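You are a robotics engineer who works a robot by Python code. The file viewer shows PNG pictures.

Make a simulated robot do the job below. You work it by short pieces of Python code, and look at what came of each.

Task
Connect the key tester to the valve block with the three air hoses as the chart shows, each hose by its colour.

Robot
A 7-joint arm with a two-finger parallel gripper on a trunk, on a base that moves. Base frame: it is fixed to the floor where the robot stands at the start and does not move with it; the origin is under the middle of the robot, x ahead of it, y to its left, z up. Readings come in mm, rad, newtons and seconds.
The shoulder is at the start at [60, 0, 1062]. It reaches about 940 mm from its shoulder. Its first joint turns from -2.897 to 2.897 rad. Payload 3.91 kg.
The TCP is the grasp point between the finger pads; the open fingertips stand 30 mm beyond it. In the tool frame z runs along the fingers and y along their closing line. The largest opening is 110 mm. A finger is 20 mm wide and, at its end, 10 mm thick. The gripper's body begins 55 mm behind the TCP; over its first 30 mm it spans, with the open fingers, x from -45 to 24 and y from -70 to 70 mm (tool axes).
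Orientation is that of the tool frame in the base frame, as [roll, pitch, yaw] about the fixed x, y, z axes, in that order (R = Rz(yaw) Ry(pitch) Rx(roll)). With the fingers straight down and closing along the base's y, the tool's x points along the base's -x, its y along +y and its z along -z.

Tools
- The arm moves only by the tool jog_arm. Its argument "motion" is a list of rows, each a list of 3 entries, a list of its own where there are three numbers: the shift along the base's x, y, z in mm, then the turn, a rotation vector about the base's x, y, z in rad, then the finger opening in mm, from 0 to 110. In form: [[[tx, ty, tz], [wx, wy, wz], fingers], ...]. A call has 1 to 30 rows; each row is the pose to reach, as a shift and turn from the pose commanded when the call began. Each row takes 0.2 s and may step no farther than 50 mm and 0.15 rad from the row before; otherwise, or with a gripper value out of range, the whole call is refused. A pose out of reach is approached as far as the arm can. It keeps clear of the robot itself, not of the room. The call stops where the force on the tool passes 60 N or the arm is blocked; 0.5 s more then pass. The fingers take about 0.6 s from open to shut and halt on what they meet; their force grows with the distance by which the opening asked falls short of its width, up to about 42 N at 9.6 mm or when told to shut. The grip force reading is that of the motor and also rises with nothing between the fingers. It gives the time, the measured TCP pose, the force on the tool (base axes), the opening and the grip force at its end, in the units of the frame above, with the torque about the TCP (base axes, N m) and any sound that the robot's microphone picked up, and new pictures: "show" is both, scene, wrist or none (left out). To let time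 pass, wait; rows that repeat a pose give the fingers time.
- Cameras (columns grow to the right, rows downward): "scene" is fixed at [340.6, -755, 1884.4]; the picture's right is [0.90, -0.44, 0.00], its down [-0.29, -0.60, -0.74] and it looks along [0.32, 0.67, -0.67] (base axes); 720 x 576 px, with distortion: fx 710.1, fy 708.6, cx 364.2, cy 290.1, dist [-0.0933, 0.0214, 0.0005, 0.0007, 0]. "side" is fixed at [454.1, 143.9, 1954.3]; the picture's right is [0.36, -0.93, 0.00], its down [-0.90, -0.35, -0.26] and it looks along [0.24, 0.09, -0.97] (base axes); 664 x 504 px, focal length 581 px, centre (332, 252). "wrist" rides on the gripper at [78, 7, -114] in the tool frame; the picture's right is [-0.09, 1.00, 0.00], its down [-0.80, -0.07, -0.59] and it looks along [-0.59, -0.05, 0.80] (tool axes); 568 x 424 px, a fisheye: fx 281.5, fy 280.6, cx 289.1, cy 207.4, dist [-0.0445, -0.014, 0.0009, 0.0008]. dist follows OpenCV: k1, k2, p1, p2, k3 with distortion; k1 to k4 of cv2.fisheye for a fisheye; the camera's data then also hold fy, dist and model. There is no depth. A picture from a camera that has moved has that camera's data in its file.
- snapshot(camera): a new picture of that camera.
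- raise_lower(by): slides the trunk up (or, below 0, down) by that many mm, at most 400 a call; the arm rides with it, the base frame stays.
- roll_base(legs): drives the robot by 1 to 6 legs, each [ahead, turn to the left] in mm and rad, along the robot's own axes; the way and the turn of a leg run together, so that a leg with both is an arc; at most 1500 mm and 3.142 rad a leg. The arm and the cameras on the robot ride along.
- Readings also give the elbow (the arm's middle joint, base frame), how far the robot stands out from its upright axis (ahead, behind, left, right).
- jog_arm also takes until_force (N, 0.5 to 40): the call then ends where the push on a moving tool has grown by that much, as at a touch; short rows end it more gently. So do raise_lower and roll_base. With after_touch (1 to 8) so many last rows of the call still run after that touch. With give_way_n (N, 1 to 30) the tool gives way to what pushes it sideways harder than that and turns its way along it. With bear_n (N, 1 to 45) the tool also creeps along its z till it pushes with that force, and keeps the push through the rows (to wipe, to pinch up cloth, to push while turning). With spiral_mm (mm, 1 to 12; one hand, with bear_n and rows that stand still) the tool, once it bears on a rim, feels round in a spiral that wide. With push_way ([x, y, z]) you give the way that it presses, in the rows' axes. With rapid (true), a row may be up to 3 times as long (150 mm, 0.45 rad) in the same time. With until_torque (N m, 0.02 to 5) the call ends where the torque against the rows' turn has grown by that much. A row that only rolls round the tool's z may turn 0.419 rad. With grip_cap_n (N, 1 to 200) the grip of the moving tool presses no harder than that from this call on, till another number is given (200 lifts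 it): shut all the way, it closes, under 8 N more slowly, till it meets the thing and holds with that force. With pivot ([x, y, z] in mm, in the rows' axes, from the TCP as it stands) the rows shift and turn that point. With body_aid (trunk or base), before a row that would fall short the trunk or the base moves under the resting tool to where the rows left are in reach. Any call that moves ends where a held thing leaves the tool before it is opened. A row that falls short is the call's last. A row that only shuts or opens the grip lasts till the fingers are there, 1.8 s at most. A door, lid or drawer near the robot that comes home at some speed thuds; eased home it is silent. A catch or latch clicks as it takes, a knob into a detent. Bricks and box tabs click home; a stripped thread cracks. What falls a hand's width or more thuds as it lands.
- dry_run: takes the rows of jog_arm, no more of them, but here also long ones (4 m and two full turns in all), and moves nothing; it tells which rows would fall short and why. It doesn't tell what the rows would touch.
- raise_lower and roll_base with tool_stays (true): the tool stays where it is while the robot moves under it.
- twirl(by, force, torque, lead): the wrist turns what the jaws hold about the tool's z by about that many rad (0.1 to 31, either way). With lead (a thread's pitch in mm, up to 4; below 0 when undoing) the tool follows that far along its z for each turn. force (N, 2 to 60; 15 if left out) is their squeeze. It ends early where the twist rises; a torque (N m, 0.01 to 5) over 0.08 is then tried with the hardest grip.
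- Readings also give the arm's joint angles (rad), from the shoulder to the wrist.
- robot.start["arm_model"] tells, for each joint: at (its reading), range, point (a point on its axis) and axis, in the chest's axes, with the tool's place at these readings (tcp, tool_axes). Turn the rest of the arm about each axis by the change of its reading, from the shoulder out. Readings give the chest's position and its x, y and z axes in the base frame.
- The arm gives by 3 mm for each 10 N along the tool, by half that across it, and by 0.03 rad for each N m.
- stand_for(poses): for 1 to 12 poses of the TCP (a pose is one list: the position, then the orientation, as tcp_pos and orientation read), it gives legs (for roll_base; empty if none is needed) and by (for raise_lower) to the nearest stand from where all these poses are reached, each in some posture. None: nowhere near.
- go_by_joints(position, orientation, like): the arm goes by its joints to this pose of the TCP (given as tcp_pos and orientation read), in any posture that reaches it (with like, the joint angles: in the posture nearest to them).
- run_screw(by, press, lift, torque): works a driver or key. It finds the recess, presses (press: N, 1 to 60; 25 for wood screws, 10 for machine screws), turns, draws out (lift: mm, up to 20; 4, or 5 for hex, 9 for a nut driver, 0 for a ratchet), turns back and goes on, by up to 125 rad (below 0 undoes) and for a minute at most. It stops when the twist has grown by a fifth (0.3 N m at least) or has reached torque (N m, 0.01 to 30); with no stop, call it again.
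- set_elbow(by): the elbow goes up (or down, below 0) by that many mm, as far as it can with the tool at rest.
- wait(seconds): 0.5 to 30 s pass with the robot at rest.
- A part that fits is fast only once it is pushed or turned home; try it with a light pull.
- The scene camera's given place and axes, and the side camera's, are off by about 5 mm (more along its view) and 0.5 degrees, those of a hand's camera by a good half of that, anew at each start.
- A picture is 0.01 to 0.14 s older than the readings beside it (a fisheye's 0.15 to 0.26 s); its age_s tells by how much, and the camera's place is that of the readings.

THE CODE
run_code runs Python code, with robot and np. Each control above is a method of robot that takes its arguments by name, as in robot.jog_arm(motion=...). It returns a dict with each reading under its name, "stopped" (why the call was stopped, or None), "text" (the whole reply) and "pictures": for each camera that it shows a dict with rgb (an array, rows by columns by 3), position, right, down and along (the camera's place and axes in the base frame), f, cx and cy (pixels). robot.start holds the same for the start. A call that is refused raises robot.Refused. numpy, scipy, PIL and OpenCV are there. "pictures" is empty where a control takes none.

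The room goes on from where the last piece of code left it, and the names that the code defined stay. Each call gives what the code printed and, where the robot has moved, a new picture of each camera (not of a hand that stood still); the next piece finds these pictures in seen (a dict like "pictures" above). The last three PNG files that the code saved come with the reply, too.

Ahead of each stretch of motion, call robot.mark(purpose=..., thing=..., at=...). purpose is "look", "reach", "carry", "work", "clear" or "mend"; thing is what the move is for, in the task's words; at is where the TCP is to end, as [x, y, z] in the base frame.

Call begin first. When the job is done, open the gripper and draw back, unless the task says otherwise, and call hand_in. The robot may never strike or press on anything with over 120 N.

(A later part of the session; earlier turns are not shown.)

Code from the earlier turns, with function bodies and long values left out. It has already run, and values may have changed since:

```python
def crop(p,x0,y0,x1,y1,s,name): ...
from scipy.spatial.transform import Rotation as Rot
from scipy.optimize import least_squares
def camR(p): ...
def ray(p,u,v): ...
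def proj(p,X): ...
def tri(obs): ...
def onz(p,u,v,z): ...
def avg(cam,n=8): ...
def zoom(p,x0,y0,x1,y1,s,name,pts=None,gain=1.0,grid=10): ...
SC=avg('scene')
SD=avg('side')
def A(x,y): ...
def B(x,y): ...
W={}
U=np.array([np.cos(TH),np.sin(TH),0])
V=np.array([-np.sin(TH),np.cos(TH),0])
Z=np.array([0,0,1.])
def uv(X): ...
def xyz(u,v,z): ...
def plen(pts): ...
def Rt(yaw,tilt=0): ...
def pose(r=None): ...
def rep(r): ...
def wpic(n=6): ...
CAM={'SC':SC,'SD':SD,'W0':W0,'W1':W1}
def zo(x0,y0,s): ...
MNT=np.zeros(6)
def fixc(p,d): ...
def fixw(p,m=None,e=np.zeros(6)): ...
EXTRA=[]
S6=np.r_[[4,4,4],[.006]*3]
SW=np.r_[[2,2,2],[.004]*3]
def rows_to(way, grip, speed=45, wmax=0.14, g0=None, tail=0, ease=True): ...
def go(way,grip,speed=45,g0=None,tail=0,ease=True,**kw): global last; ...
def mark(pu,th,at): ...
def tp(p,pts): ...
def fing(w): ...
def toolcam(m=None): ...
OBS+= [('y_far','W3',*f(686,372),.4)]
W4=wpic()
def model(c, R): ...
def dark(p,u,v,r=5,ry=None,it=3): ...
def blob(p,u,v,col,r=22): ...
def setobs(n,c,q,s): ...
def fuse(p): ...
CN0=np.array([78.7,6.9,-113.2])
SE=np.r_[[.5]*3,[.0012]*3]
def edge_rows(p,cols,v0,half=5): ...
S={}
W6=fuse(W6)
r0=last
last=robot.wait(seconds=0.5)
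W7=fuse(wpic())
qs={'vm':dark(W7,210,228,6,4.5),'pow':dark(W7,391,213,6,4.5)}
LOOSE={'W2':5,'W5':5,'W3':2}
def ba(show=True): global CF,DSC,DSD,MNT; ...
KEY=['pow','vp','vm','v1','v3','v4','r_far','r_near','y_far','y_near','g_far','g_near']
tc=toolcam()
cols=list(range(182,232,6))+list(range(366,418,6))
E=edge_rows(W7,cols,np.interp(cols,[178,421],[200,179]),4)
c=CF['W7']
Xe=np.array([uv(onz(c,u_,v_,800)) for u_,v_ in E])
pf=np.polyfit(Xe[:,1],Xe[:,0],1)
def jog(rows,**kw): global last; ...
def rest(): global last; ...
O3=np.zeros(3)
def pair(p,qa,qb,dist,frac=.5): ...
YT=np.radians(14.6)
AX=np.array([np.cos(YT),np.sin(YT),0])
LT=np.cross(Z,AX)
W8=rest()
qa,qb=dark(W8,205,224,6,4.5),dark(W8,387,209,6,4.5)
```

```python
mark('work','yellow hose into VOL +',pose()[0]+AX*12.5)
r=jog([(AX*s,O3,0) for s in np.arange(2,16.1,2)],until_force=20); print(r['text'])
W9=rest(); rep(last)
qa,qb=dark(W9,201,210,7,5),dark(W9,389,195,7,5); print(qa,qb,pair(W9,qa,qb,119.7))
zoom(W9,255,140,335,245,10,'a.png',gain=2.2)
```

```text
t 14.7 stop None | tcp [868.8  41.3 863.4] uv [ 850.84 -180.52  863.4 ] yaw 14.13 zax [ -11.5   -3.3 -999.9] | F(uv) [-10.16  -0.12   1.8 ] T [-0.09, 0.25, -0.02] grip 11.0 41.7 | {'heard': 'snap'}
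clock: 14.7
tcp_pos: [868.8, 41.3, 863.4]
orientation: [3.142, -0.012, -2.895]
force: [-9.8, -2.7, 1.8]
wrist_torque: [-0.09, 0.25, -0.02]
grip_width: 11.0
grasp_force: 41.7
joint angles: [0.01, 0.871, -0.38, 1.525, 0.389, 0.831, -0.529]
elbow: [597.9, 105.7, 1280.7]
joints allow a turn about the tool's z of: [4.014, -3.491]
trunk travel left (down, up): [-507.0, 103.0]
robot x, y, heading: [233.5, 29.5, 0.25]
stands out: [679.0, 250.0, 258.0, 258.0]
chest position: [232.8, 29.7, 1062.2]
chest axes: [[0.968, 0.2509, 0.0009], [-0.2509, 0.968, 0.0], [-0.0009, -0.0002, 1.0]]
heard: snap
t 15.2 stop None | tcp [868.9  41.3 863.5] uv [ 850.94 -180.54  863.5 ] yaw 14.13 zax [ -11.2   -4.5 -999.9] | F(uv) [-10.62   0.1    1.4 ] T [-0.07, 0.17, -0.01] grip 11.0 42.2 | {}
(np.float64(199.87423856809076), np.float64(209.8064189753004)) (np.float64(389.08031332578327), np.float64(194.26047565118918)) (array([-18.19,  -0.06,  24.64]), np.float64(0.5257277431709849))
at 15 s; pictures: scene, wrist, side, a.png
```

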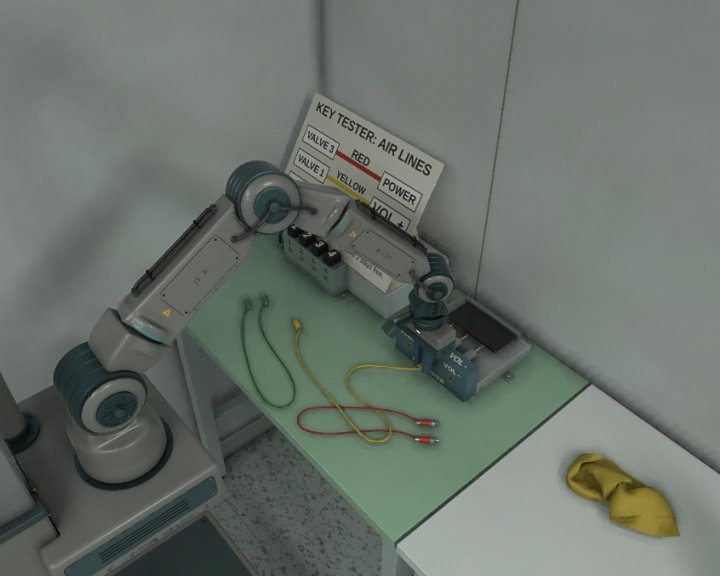

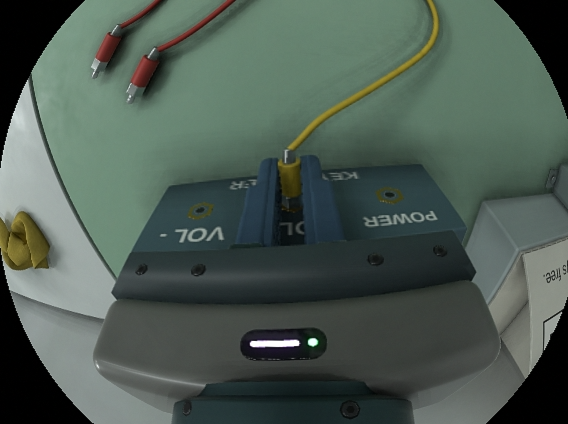

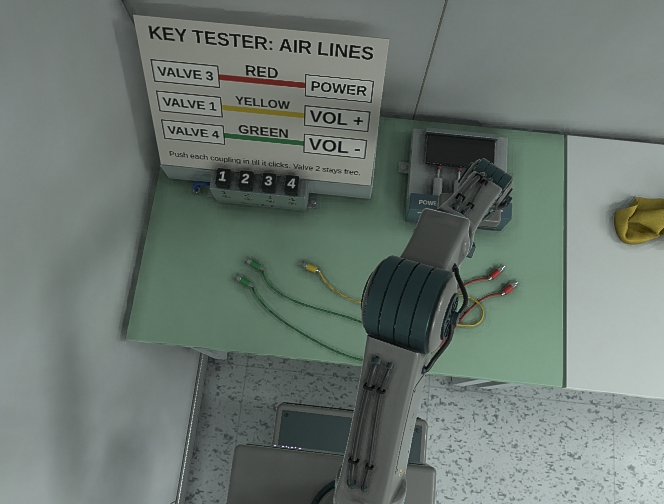

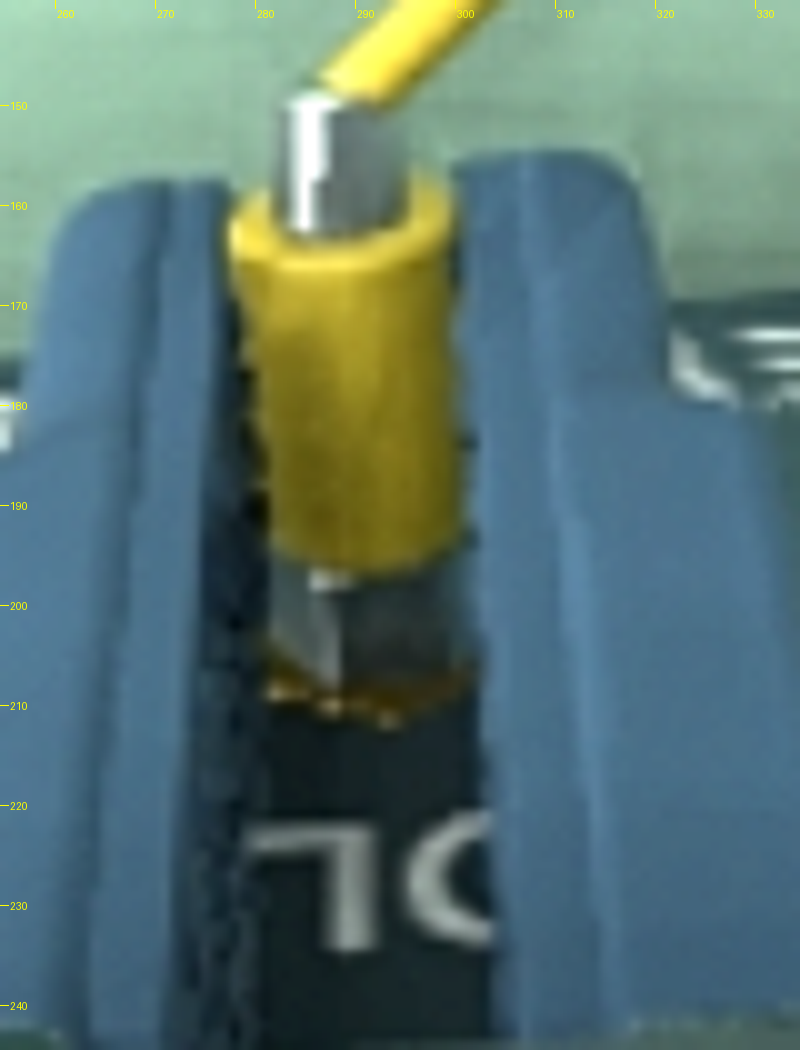

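```python
p0=pose()[0]
mark('work','yellow hose at VOL +, light pull',p0-AX*1)
r=jog([(-AX*4,O3,0),(-AX*8,O3,0)]); print(r.get('heard'),(pose()[0]-p0)@AX)
W10=rest(); rep(last)
qa,qb=dark(W10,201,210,7,5),dark(W10,389,195,7,5); print(qa,qb,pair(W10,qa,qb,119.7))
```

```text
t 15.9 stop None | tcp [868.3  41.2 863.1] uv [ 850.33 -180.49  863.1 ] yaw 14.3 zax [    5.7    -2.2 -1000. ] | F(uv) [ 7.62 -2.1  -1.  ] T [-0.03, -0.11, -0.01] grip 11.0 42.0 | {}
None -0.6058324381135146
t 16.6 stop None | tcp [868.3  41.2 863. ] uv [ 850.33 -180.49  863.  ] yaw 14.3 zax [    7.7    -1.8 -1000. ] | F(uv) [ 7.79 -1.42 -0.6 ] T [0.0, -0.13, 0.0] grip 11.0 42.4 | {}
(np.float64(199.9026134122288), np.float64(209.74531558185404)) (np.float64(389.17689715792557), np.float64(194.81563140931732)) (array([-18.31,  -0.03,  24.54]), np.float64(0.38701868409585927))
at 17 s; pictures: scene, wrist, side
```

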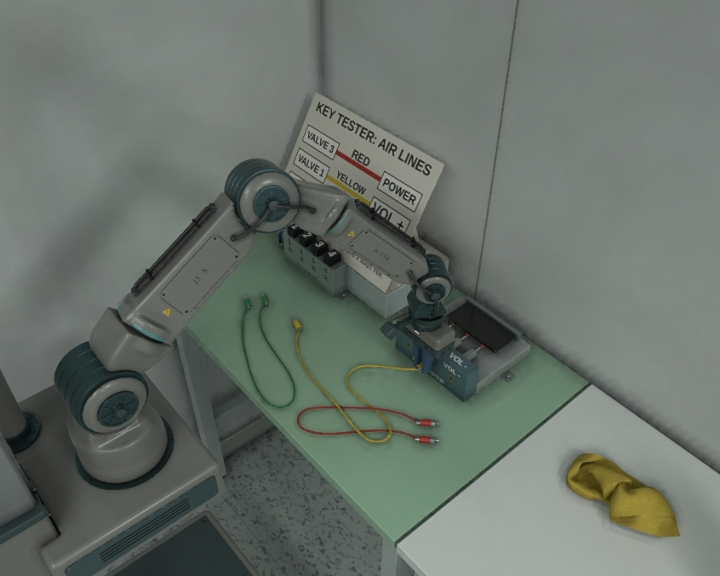

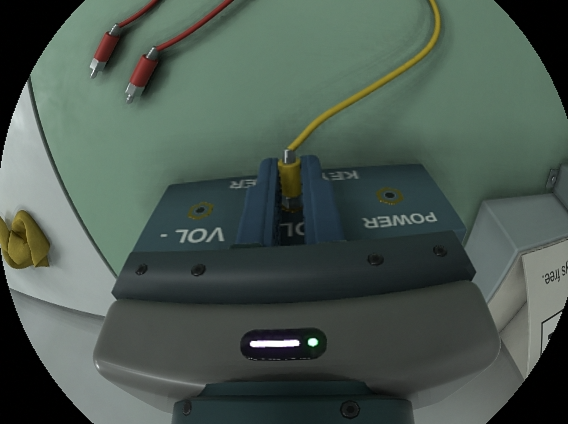

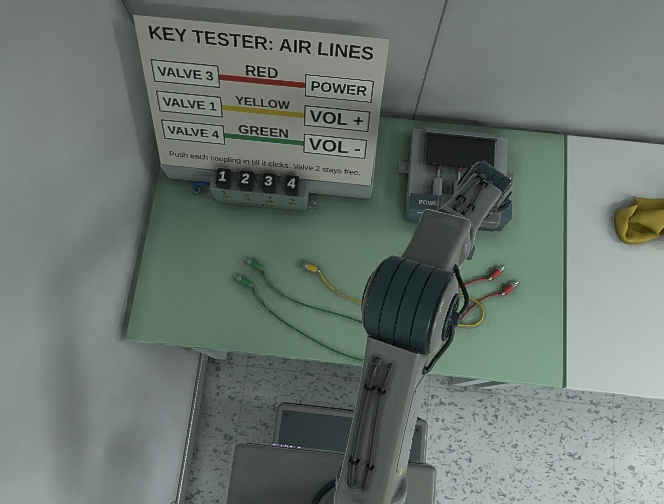

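```python
c=fixw(fuse(W4))
zoom(W4,330,135,390,225,10,'b.png',gain=1.6)
ta,ti=onz(c,359.3,151,806.5),onz(c,358.8,211,806.5); print(uv(ta),uv(ti),np.degrees(np.arctan2(*(ti-ta)[1::-1])))
def release(thing,relax=3.2,op=28):
    p=pose()[0]; mark('clear',thing,p+Z*38-AX*8)
    a=AX*relax
    return jog([(a,O3,0),(a,O3,op),(a+Z*16-AX*1,O3,op),(a+Z*38-AX*8,O3,op)])
release('yellow hose at VOL +')
yaw=np.radians(87.5)
mark('reach','yellow hose, valve end',W['y_near']+[0,0,25])
tg=W['y_near'].copy(); tg[2]=852
go([(xyz(775,-20,905),Rt(np.radians(60))),(tg+[0,0,22]-V*8,Rt(np.radians(85))),(tg,Rt(yaw))],30,speed=42)
W11=rest()
zoom(W11,250,115,335,205,11,'a.png',gain=1.6)
```

```text
[743.05  83.69 806.5 ] [753.7  124.33 806.5 ] 90.01786159329336
t 18.1 stop None | tcp [861.7  36.5 899.8] uv [ 842.76 -183.36  899.8 ] yaw 14.3 zax [    2.8     1.3 -1000. ] | F(uv) [ 0.05 -0.22 -0.1 ] T [-0.01, -0.03, 0.01] grip 28.2 0.0 | {}
t 21.1 stop None | tcp [694.4 286.2 853.3] uv [744.3  100.62 853.3 ] yaw 87.47 zax [    0.3    -6.  -1000. ] | F(uv) [-0.12 -0.07  0.6 ] T [-0.01, -0.01, 0.02] grip 29.5 0.0 | {}
at 22 s; pictures: scene, wrist, side, b.png, a.png
```

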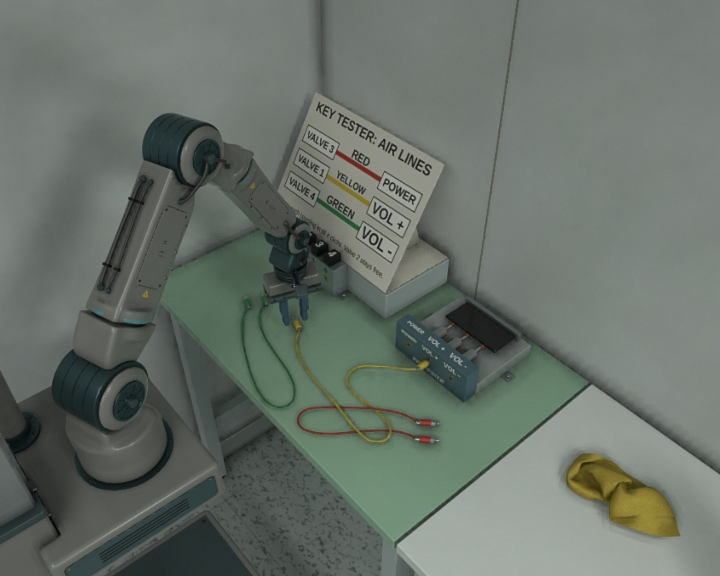

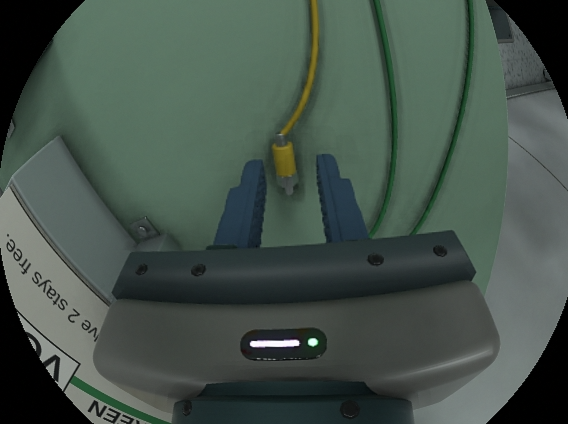

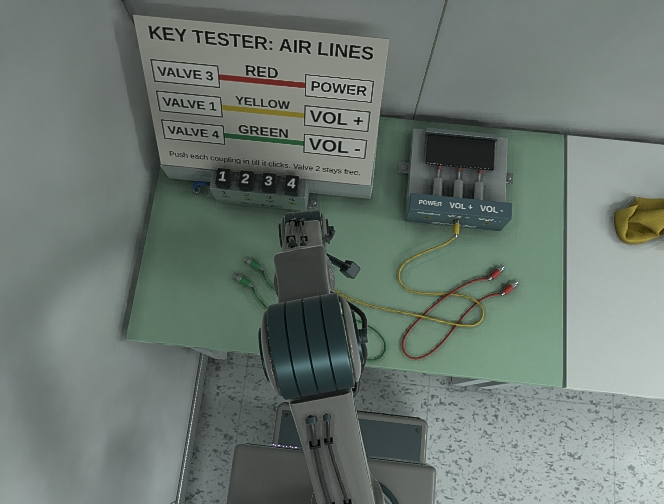

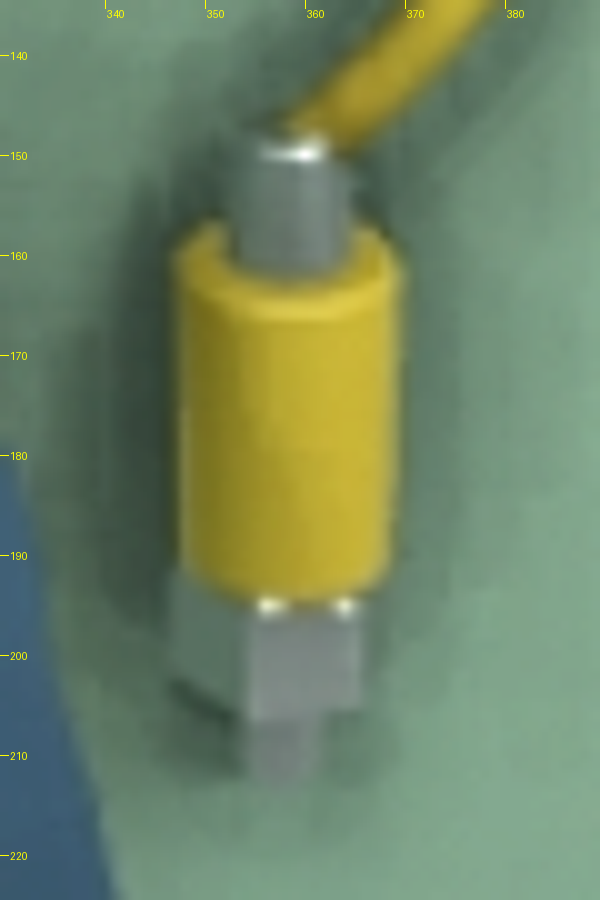

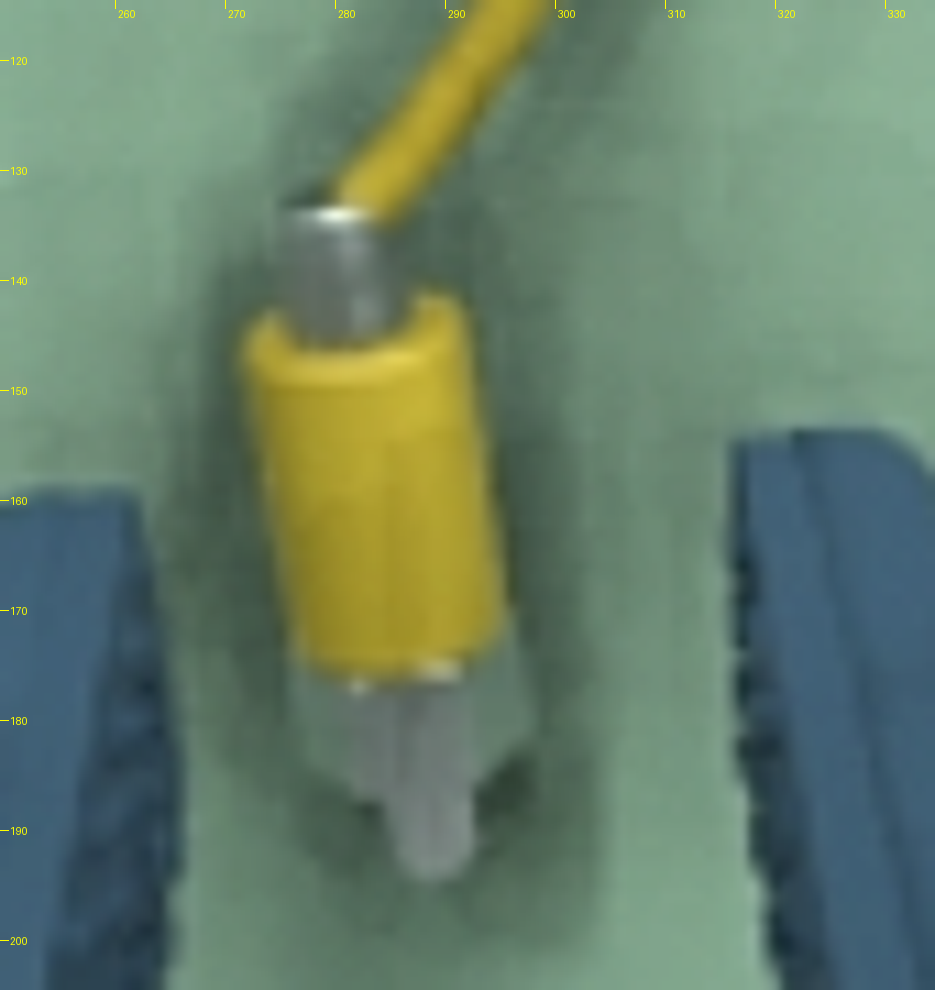

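```python
def locate(p,back,tip):
    c=fixw(p); b,t=onz(c,*back,806.5),onz(c,*tip,806.5); d=(t-b)/np.linalg.norm(t-b)
    ctr=(b+t)/2-d*8.3; y=np.arctan2(d[1],d[0])
    print('centre',uv(ctr),'yaw',np.degrees(y),'len',np.linalg.norm(t-b),'tool',p['R'].T@(ctr-p['tcp'])); return ctr,y
def grab(p,ctr,y,zt=831.3,op=28,back=0.0):
    # shift measured in the tool's frame from the picture, so that pose noise cancels
    d=np.array([np.cos(y),np.sin(y),0]); R=p['R']; here=np.array(p['position'])-R@CN0
    sh=ctr-d*back-here+np.cross(Z,d)*0.5; sh[2]=zt-here[2]
    w=Rot.from_matrix(Rt(y)@R.T).as_rotvec(); print('shift',uv(sh),'turn',np.degrees(w))
    h=np.array([1,1,0])
    n=max(1,int(np.ceil(np.linalg.norm(w)/.14)))
    rows=[(sh*h*(i+1)/n+Z*sh[2]*.25*(i+1)/n,w*(i+1)/n,op) for i in range(n)]+[(sh*h+Z*sh[2]*.7,w,op),(sh,w,op),(sh,w,0)]
    return jog(rows)
f=zo(250,115,11)
ctr,y=locate(W11,f(355,333),f(431,853))
grab(W11,ctr,y,op=30)
W12=fuse(wpic())
def held(p,name='a.png',g=2.0):
    zoom(p,255,140,335,245,10,name,gain=g,pts=[(287.8,161),(293.2,213),(290.8,196.5)])
held(W12)
```

```text
centre [746.85  98.74 806.5 ] yaw 88.99099202778575 len 35.28687185439233 tool [ 0.65 -3.07 46.91]
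shift [  2.82  -2.22 -21.17] turn [0.34 0.02 1.52]
t 23.0 stop None | tcp [697.8 284.9 832.2] uv [747.26  98.5  832.2 ] yaw 89.07 zax [    5.6     2.9 -1000. ] | F(uv) [-0.29 -0.34  1.  ] T [0.0, -0.01, -0.01] grip 11.6 42.2 | {}
at 23 s; pictures: scene, wrist, side, a.png
```

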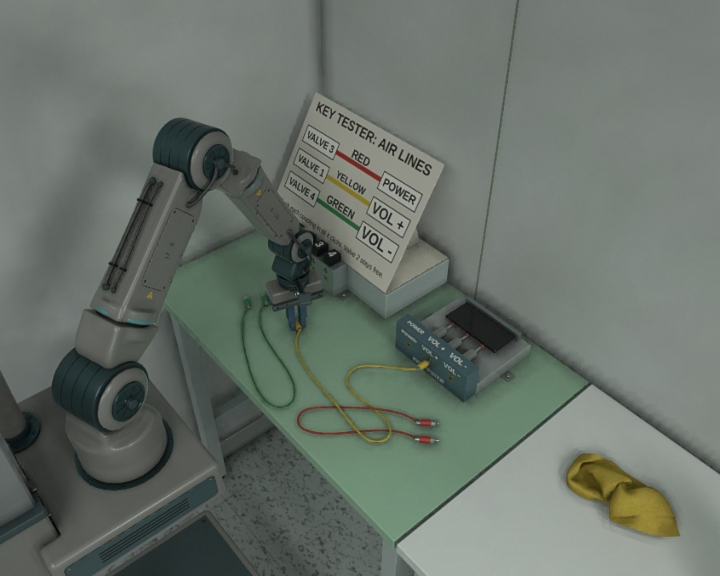

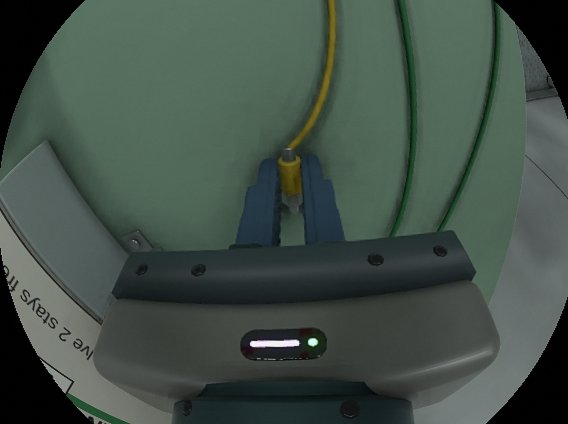

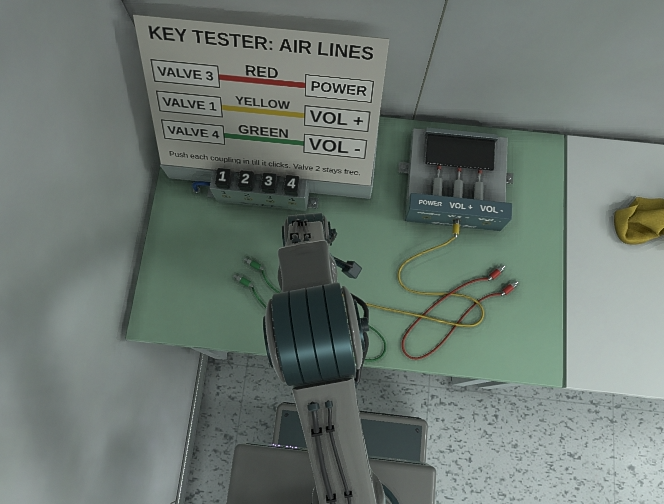

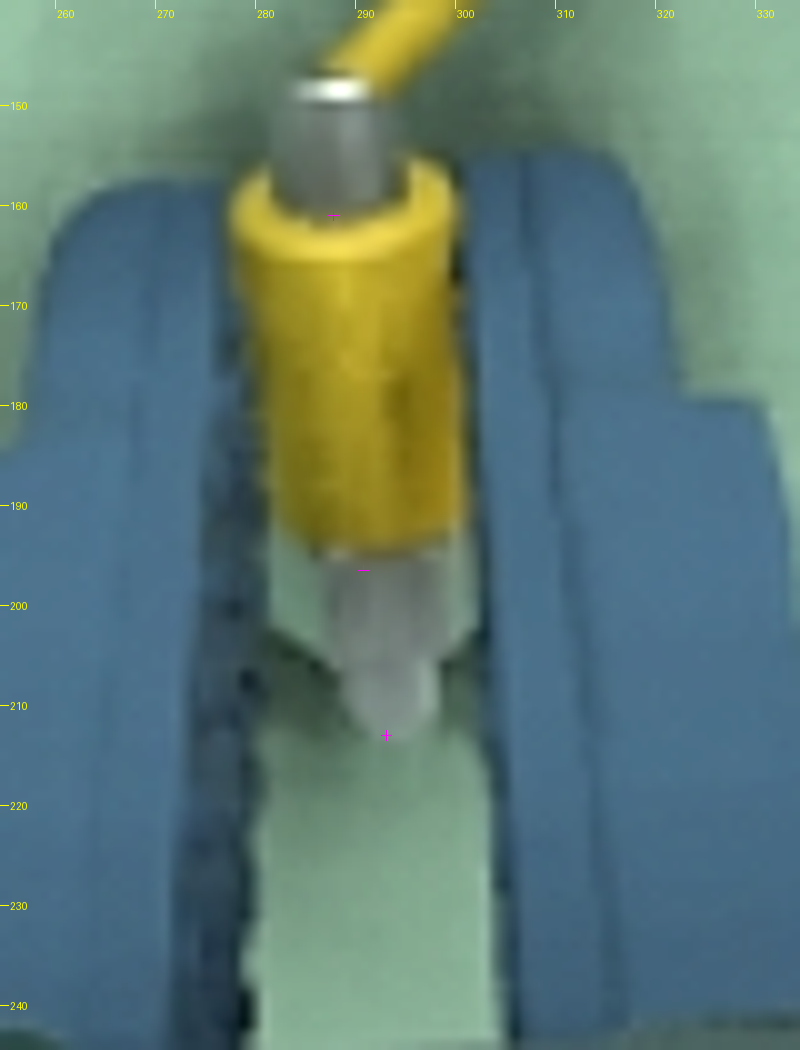

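```python
p,R=pose(); zc=25.3
mark('carry','yellow hose to valve 1',W['v1']-AX*17+Z*zc)
sock=xyz(868.3,286.2,837.7)
tg=sock-AX*(26+11)+Z*zc
go([(p+Z*30+V*14+U*4,Rt(np.radians(83))),(xyz(800,215,882),Rt(np.radians(42))),(tg-AX*9+Z*5-V*6,Rt(np.radians(17))),(tg,Rt(YT))],0,speed=32)
W13=rest(); rep(last)
zoom(W13,80,150,350,265,5,'a.png',gain=1.8,pts=proj(fixw(W13),[W[k] for k in ['v1','v2','v3','v4']]))
held(W13,'b.png')
```

```text
t 26.3 stop None | tcp [731.9 488.9 862.5] uv [832.01 287.17 862.5 ] yaw 14.7 zax [    0.3     6.9 -1000. ] | F(uv) [ 0.87 -0.64 -0.6 ] T [0.0, 0.01, 0.0] grip 11.6 42.3 | {}
t 27.1 stop None | tcp [731.9 488.9 862.6] uv [832.01 287.17 862.6 ] yaw 14.7 zax [   -1.      7.6 -1000. ] | F(uv) [ 0.65 -0.69 -0.7 ] T [-0.02, -0.04, 0.0] grip 11.6 42.2 | {}
at 27 s; pictures: scene, wrist, side, a.png, b.png
```

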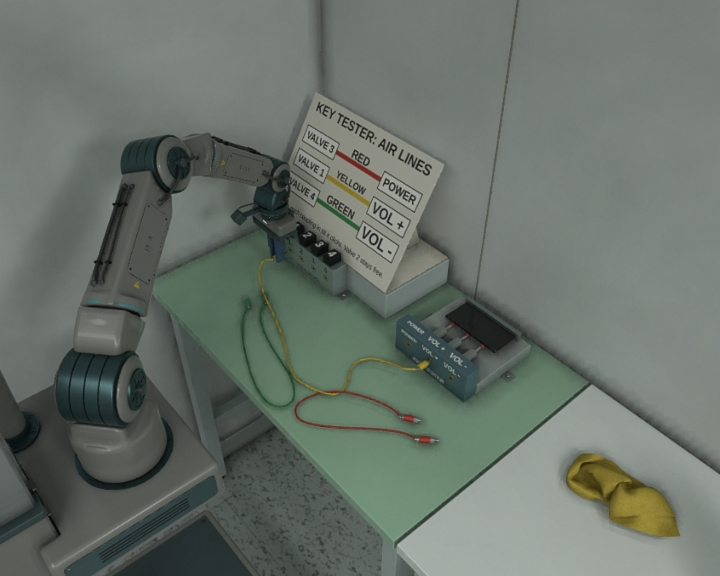

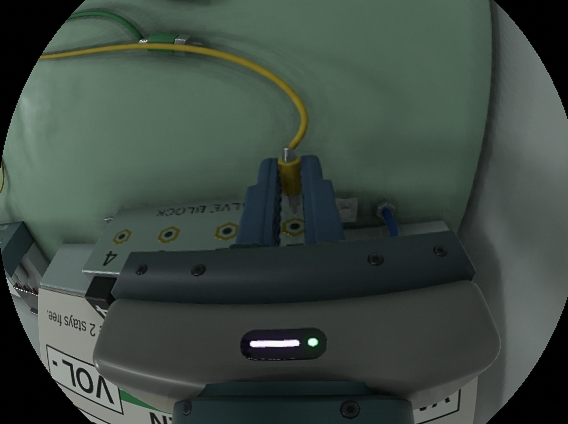

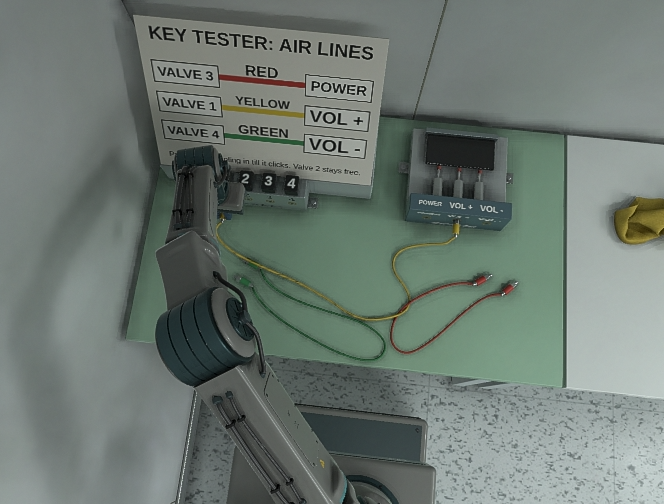

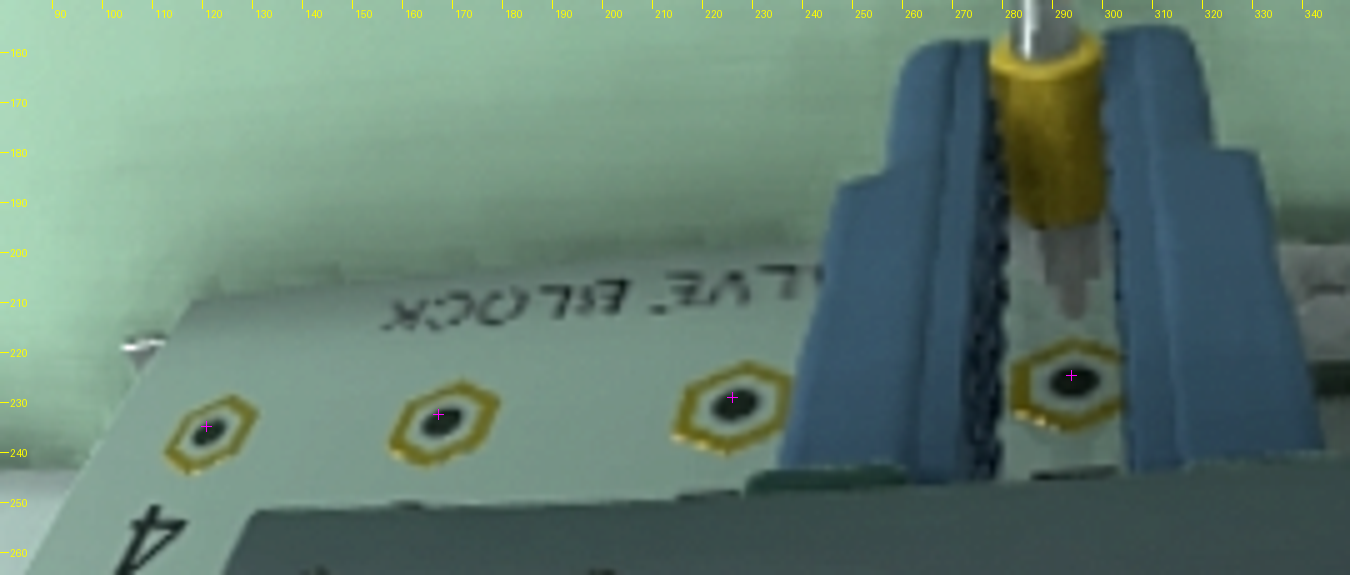

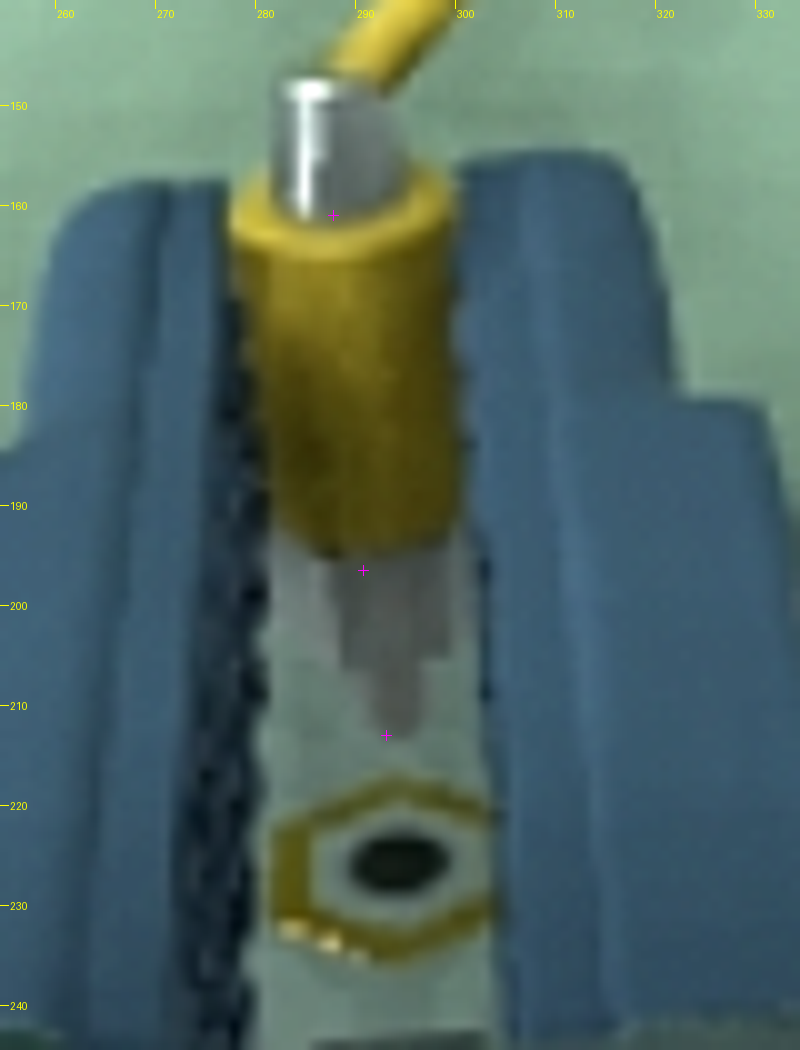

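```python
CAM['W13']=W13
qv={n:dark(W13,*q,r,ry) for n,q,r,ry in [('v1',(294.4,225.8),7,4.8),('v2',(226.6,230.3),6.5,4.8),('v3',(167.7,233.5),5.5,4.5),('v4',(121.3,235.5),4.8,4)]}
for n,q in qv.items(): setobs(n,'W13',q,.2)
OBS[:]=[o for o in OBS]
ba(KEY)
print(qv)
for b,k in(('v2',1),('v3',2),('v4',3)): print(pair(W13,qv['v1'],qv[b],45*k,0))
print('tool',CAM['W13']['R'].T@(W['v1']-CF['W13']['position'])+toolcam()['position'])
print('tip',[ (lambda o,d:o+d*(25.3-o[2])/d[2])(*ray(toolcam(),u_,v_)) for u_,v_ in [(293.9,211.3),(288.2,159.8)]])
f=zo(80,150,5)
for q in [(195,301),(400,281),(640,262)]: print(uv(onz(CF['W13'],*f(*q),800)))
```

```text
cost 32.5 mount [ 1.38  0.24 -0.16] [ 0.03 -0.12  0.45] sd [0.47 0.34 0.63]
   W0 [ 0.08 -0.12  0.  ] [-0.25 -0.04 -0.5 ]
   W1 [0.29 0.17 0.05] [ 0.52 -0.73  0.09]
   W2 [-1.28 -0.64  1.57] [-0.25  2.03 -4.72]
   W3 [0.86 2.67 1.02] [ 1.71 -0.61  0.01]
   W5 [-0.5   3.38  1.75] [-5.63  5.67 10.18]
   W7 [-0.32 -0.52  0.3 ] [-0.52  0.05 -0.21]
   W13 [-0.18 -0.02 -0.11] [ 0.07  0.22 -0.15]
g_far [741.09 212.27 805.71] [0.78 0.97 0.71]
g_near [704.56 228.84 805.79] [0.77 0.98 0.7 ]
pow [ 868.04 -122.33  837.92] [0.69 0.7  0.87]
r_far [ 773.74 -270.54  805.67] [0.8  0.68 0.7 ]
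r_near [ 744.77 -298.46  805.71] [0.83 0.73 0.69]
v1 [869.11 286.42 836.87] [0.72 0.61 0.77]
v3 [868.94 196.05 836.88] [0.7  0.6  0.77]
v4 [868.98 150.83 836.88] [0.69 0.68 0.76]
vm [ 867.76 -242.02  837.92] [0.83 0.62 0.86]
vp [ 867.89 -182.14  837.92] [0.77 0.62 0.88]
y_far [784.14  87.31 805.89] [0.61 0.72 0.54]
y_near [745.75  98.53 806.03] [0.67 0.77 0.69]
{'v1': (np.float64(294.4449689966179), np.float64(225.88285653889517)), 'v2': (np.float64(226.76733057423695), np.float64(230.53065183652353)), 'v3': (np.float64(168.0875238458604), np.float64(233.89984738649372)), 'v4': (np.float64(121.35048039757038), np.float64(236.11489784649362))}
(array([-37.04,  -0.83,  24.48]), np.float64(179.7880047410197))
(array([-37.18,  -0.84,  24.64]), np.float64(179.81359106234632))
(array([-37.17,  -0.84,  24.63]), np.float64(179.8468988423538))
tool [-37.67  -0.6   25.32]
tip [array([-25.83,  -0.21,  25.3 ]), array([10.11, -0.26, 25.3 ])]
[868.52 126.97 800.  ]
[868.73 173.97 800.  ]
[869.47 218.5  800.  ]
at 27 s; pictures: none, as the robot has not moved
```

```python
def push(thing,travel,dy,dz,over=5.0,lim=22):
    p0=pose()[0]; c=LT*dy+Z*dz
    mark('work',thing,p0+AX*travel+c)
    gap=travel-8.5
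    ss=list(np.linspace(0,gap-1,max(2,int(np.ceil((gap-1)/4.5))+1))[1:]); ss+=list(np.linspace(gap-1,travel+over,8)[1:])
    n0=len(ss)-7
    r=jog([(AX*s+c*min(1,(i+1)/max(1,n0-1)),O3,0) for i,s in enumerate(ss)],until_force=lim)
    print('went',(pose()[0]-p0)@AX,'of',travel); return r
def tug(thing,by=7.5):
    p0=pose()[0]; mark('work',thing+', light pull',p0-AX*1)
    r=jog([(-AX*by/2,O3,0),(-AX*by,O3,0)]); print('gave',(pose()[0]-p0)@AX); return r
r=push('yellow hose into valve 1',19.5,-0.5,0.5)
if r.get('heard') and r['stopped'] is None: tug('yellow hose at valve 1')
W14=fuse(wpic()); held(W14)
```

```text
t 29.3 stop None | tcp [750.3 492.3 865.1] uv [850.67 285.79 865.1 ] yaw 14.87 zax [ -10.8    1.9 -999.9] | F(uv) [-12.94  -2.81   3.8 ] T [-0.12, 0.25, -0.05] grip 11.6 41.7 | {'heard': 'snap'}
went 18.662884554894845 of 19.5
t 30.1 stop None | tcp [749.8 492.  864.7] uv [850.11 285.63 864.7 ] yaw 14.82 zax [   4.6   10.1 -999.9] | F(uv) [ 4.24  1.99 -0.2 ] T [0.13, -0.06, 0.06] grip 11.6 42.0 | {}
gave -0.5594753927139225
at 30 s; pictures: scene, wrist, side, a.png
```

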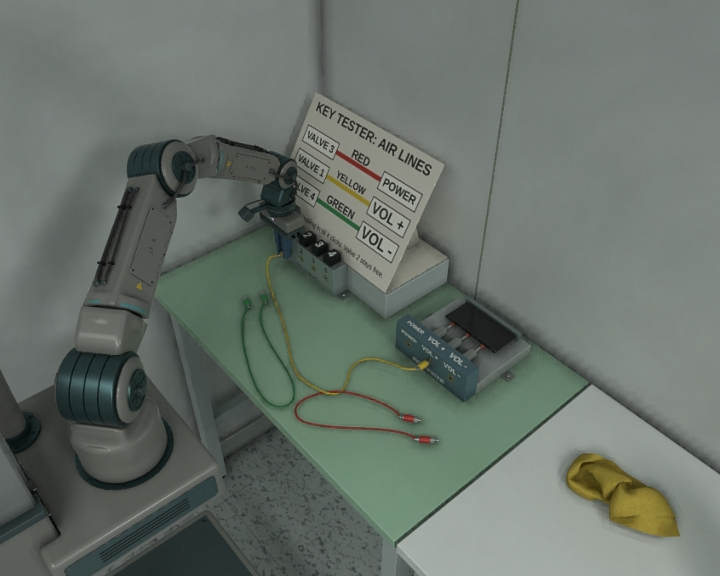

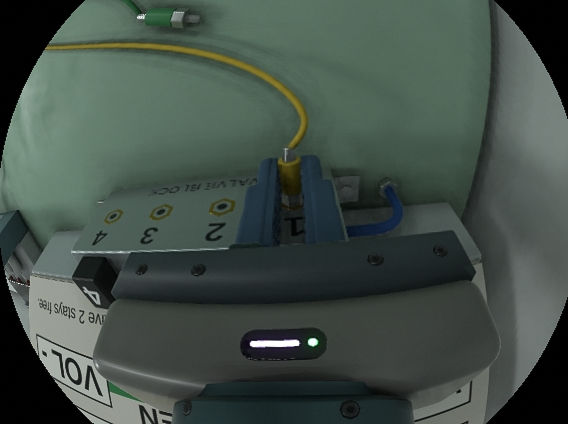

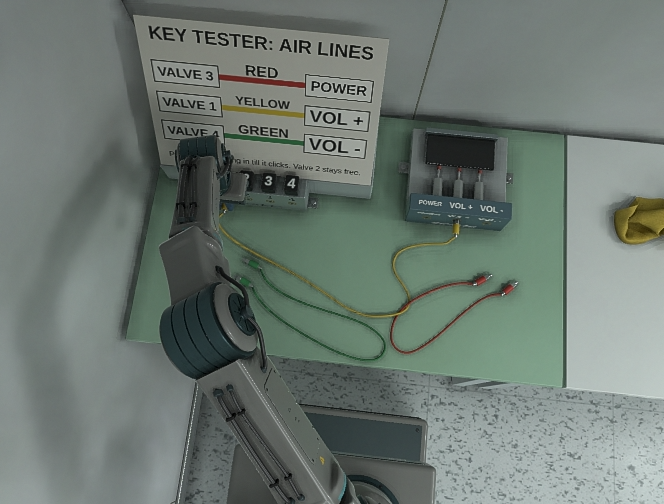

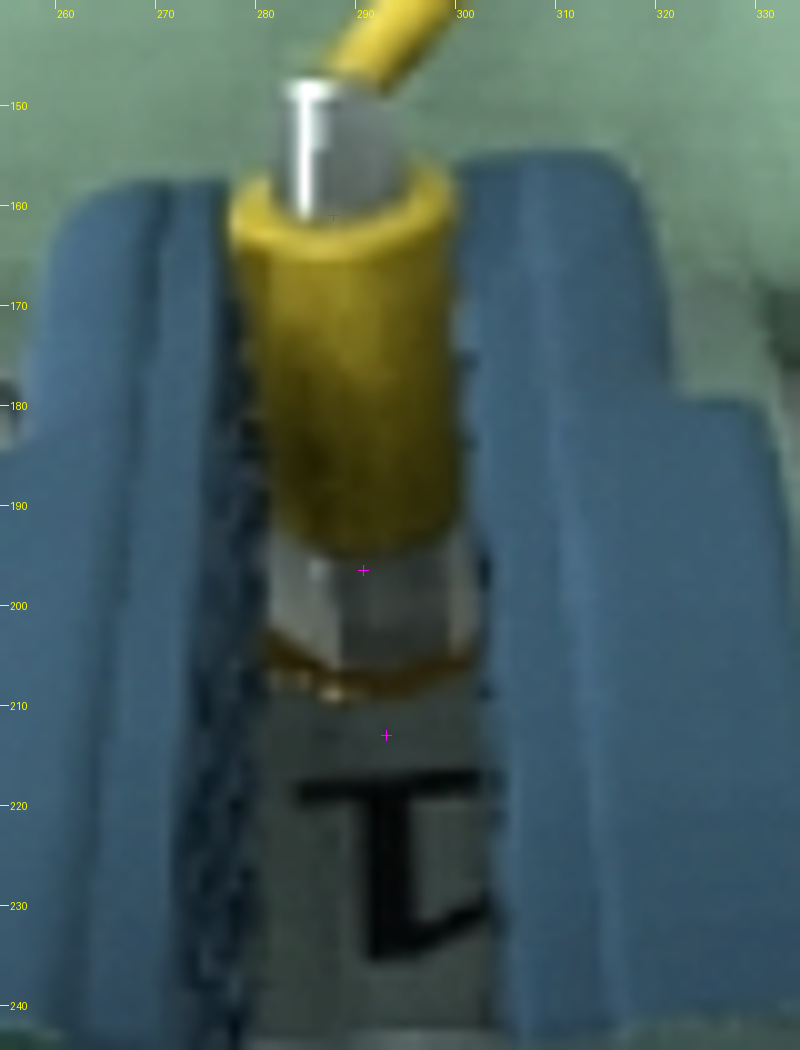

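```python
SD2=avg('side',8); SC2=avg('scene',8)
zoom(SD2,380,235,530,365,9,'a.png',gain=1.3)
zoom(SD2,465,262,525,302,20,'b.png',gain=1.3)
zoom(SC2,285,350,450,455,8,'c.png',gain=1.4)
```

```text
at 30 s; pictures: a.png, b.png, c.png
```

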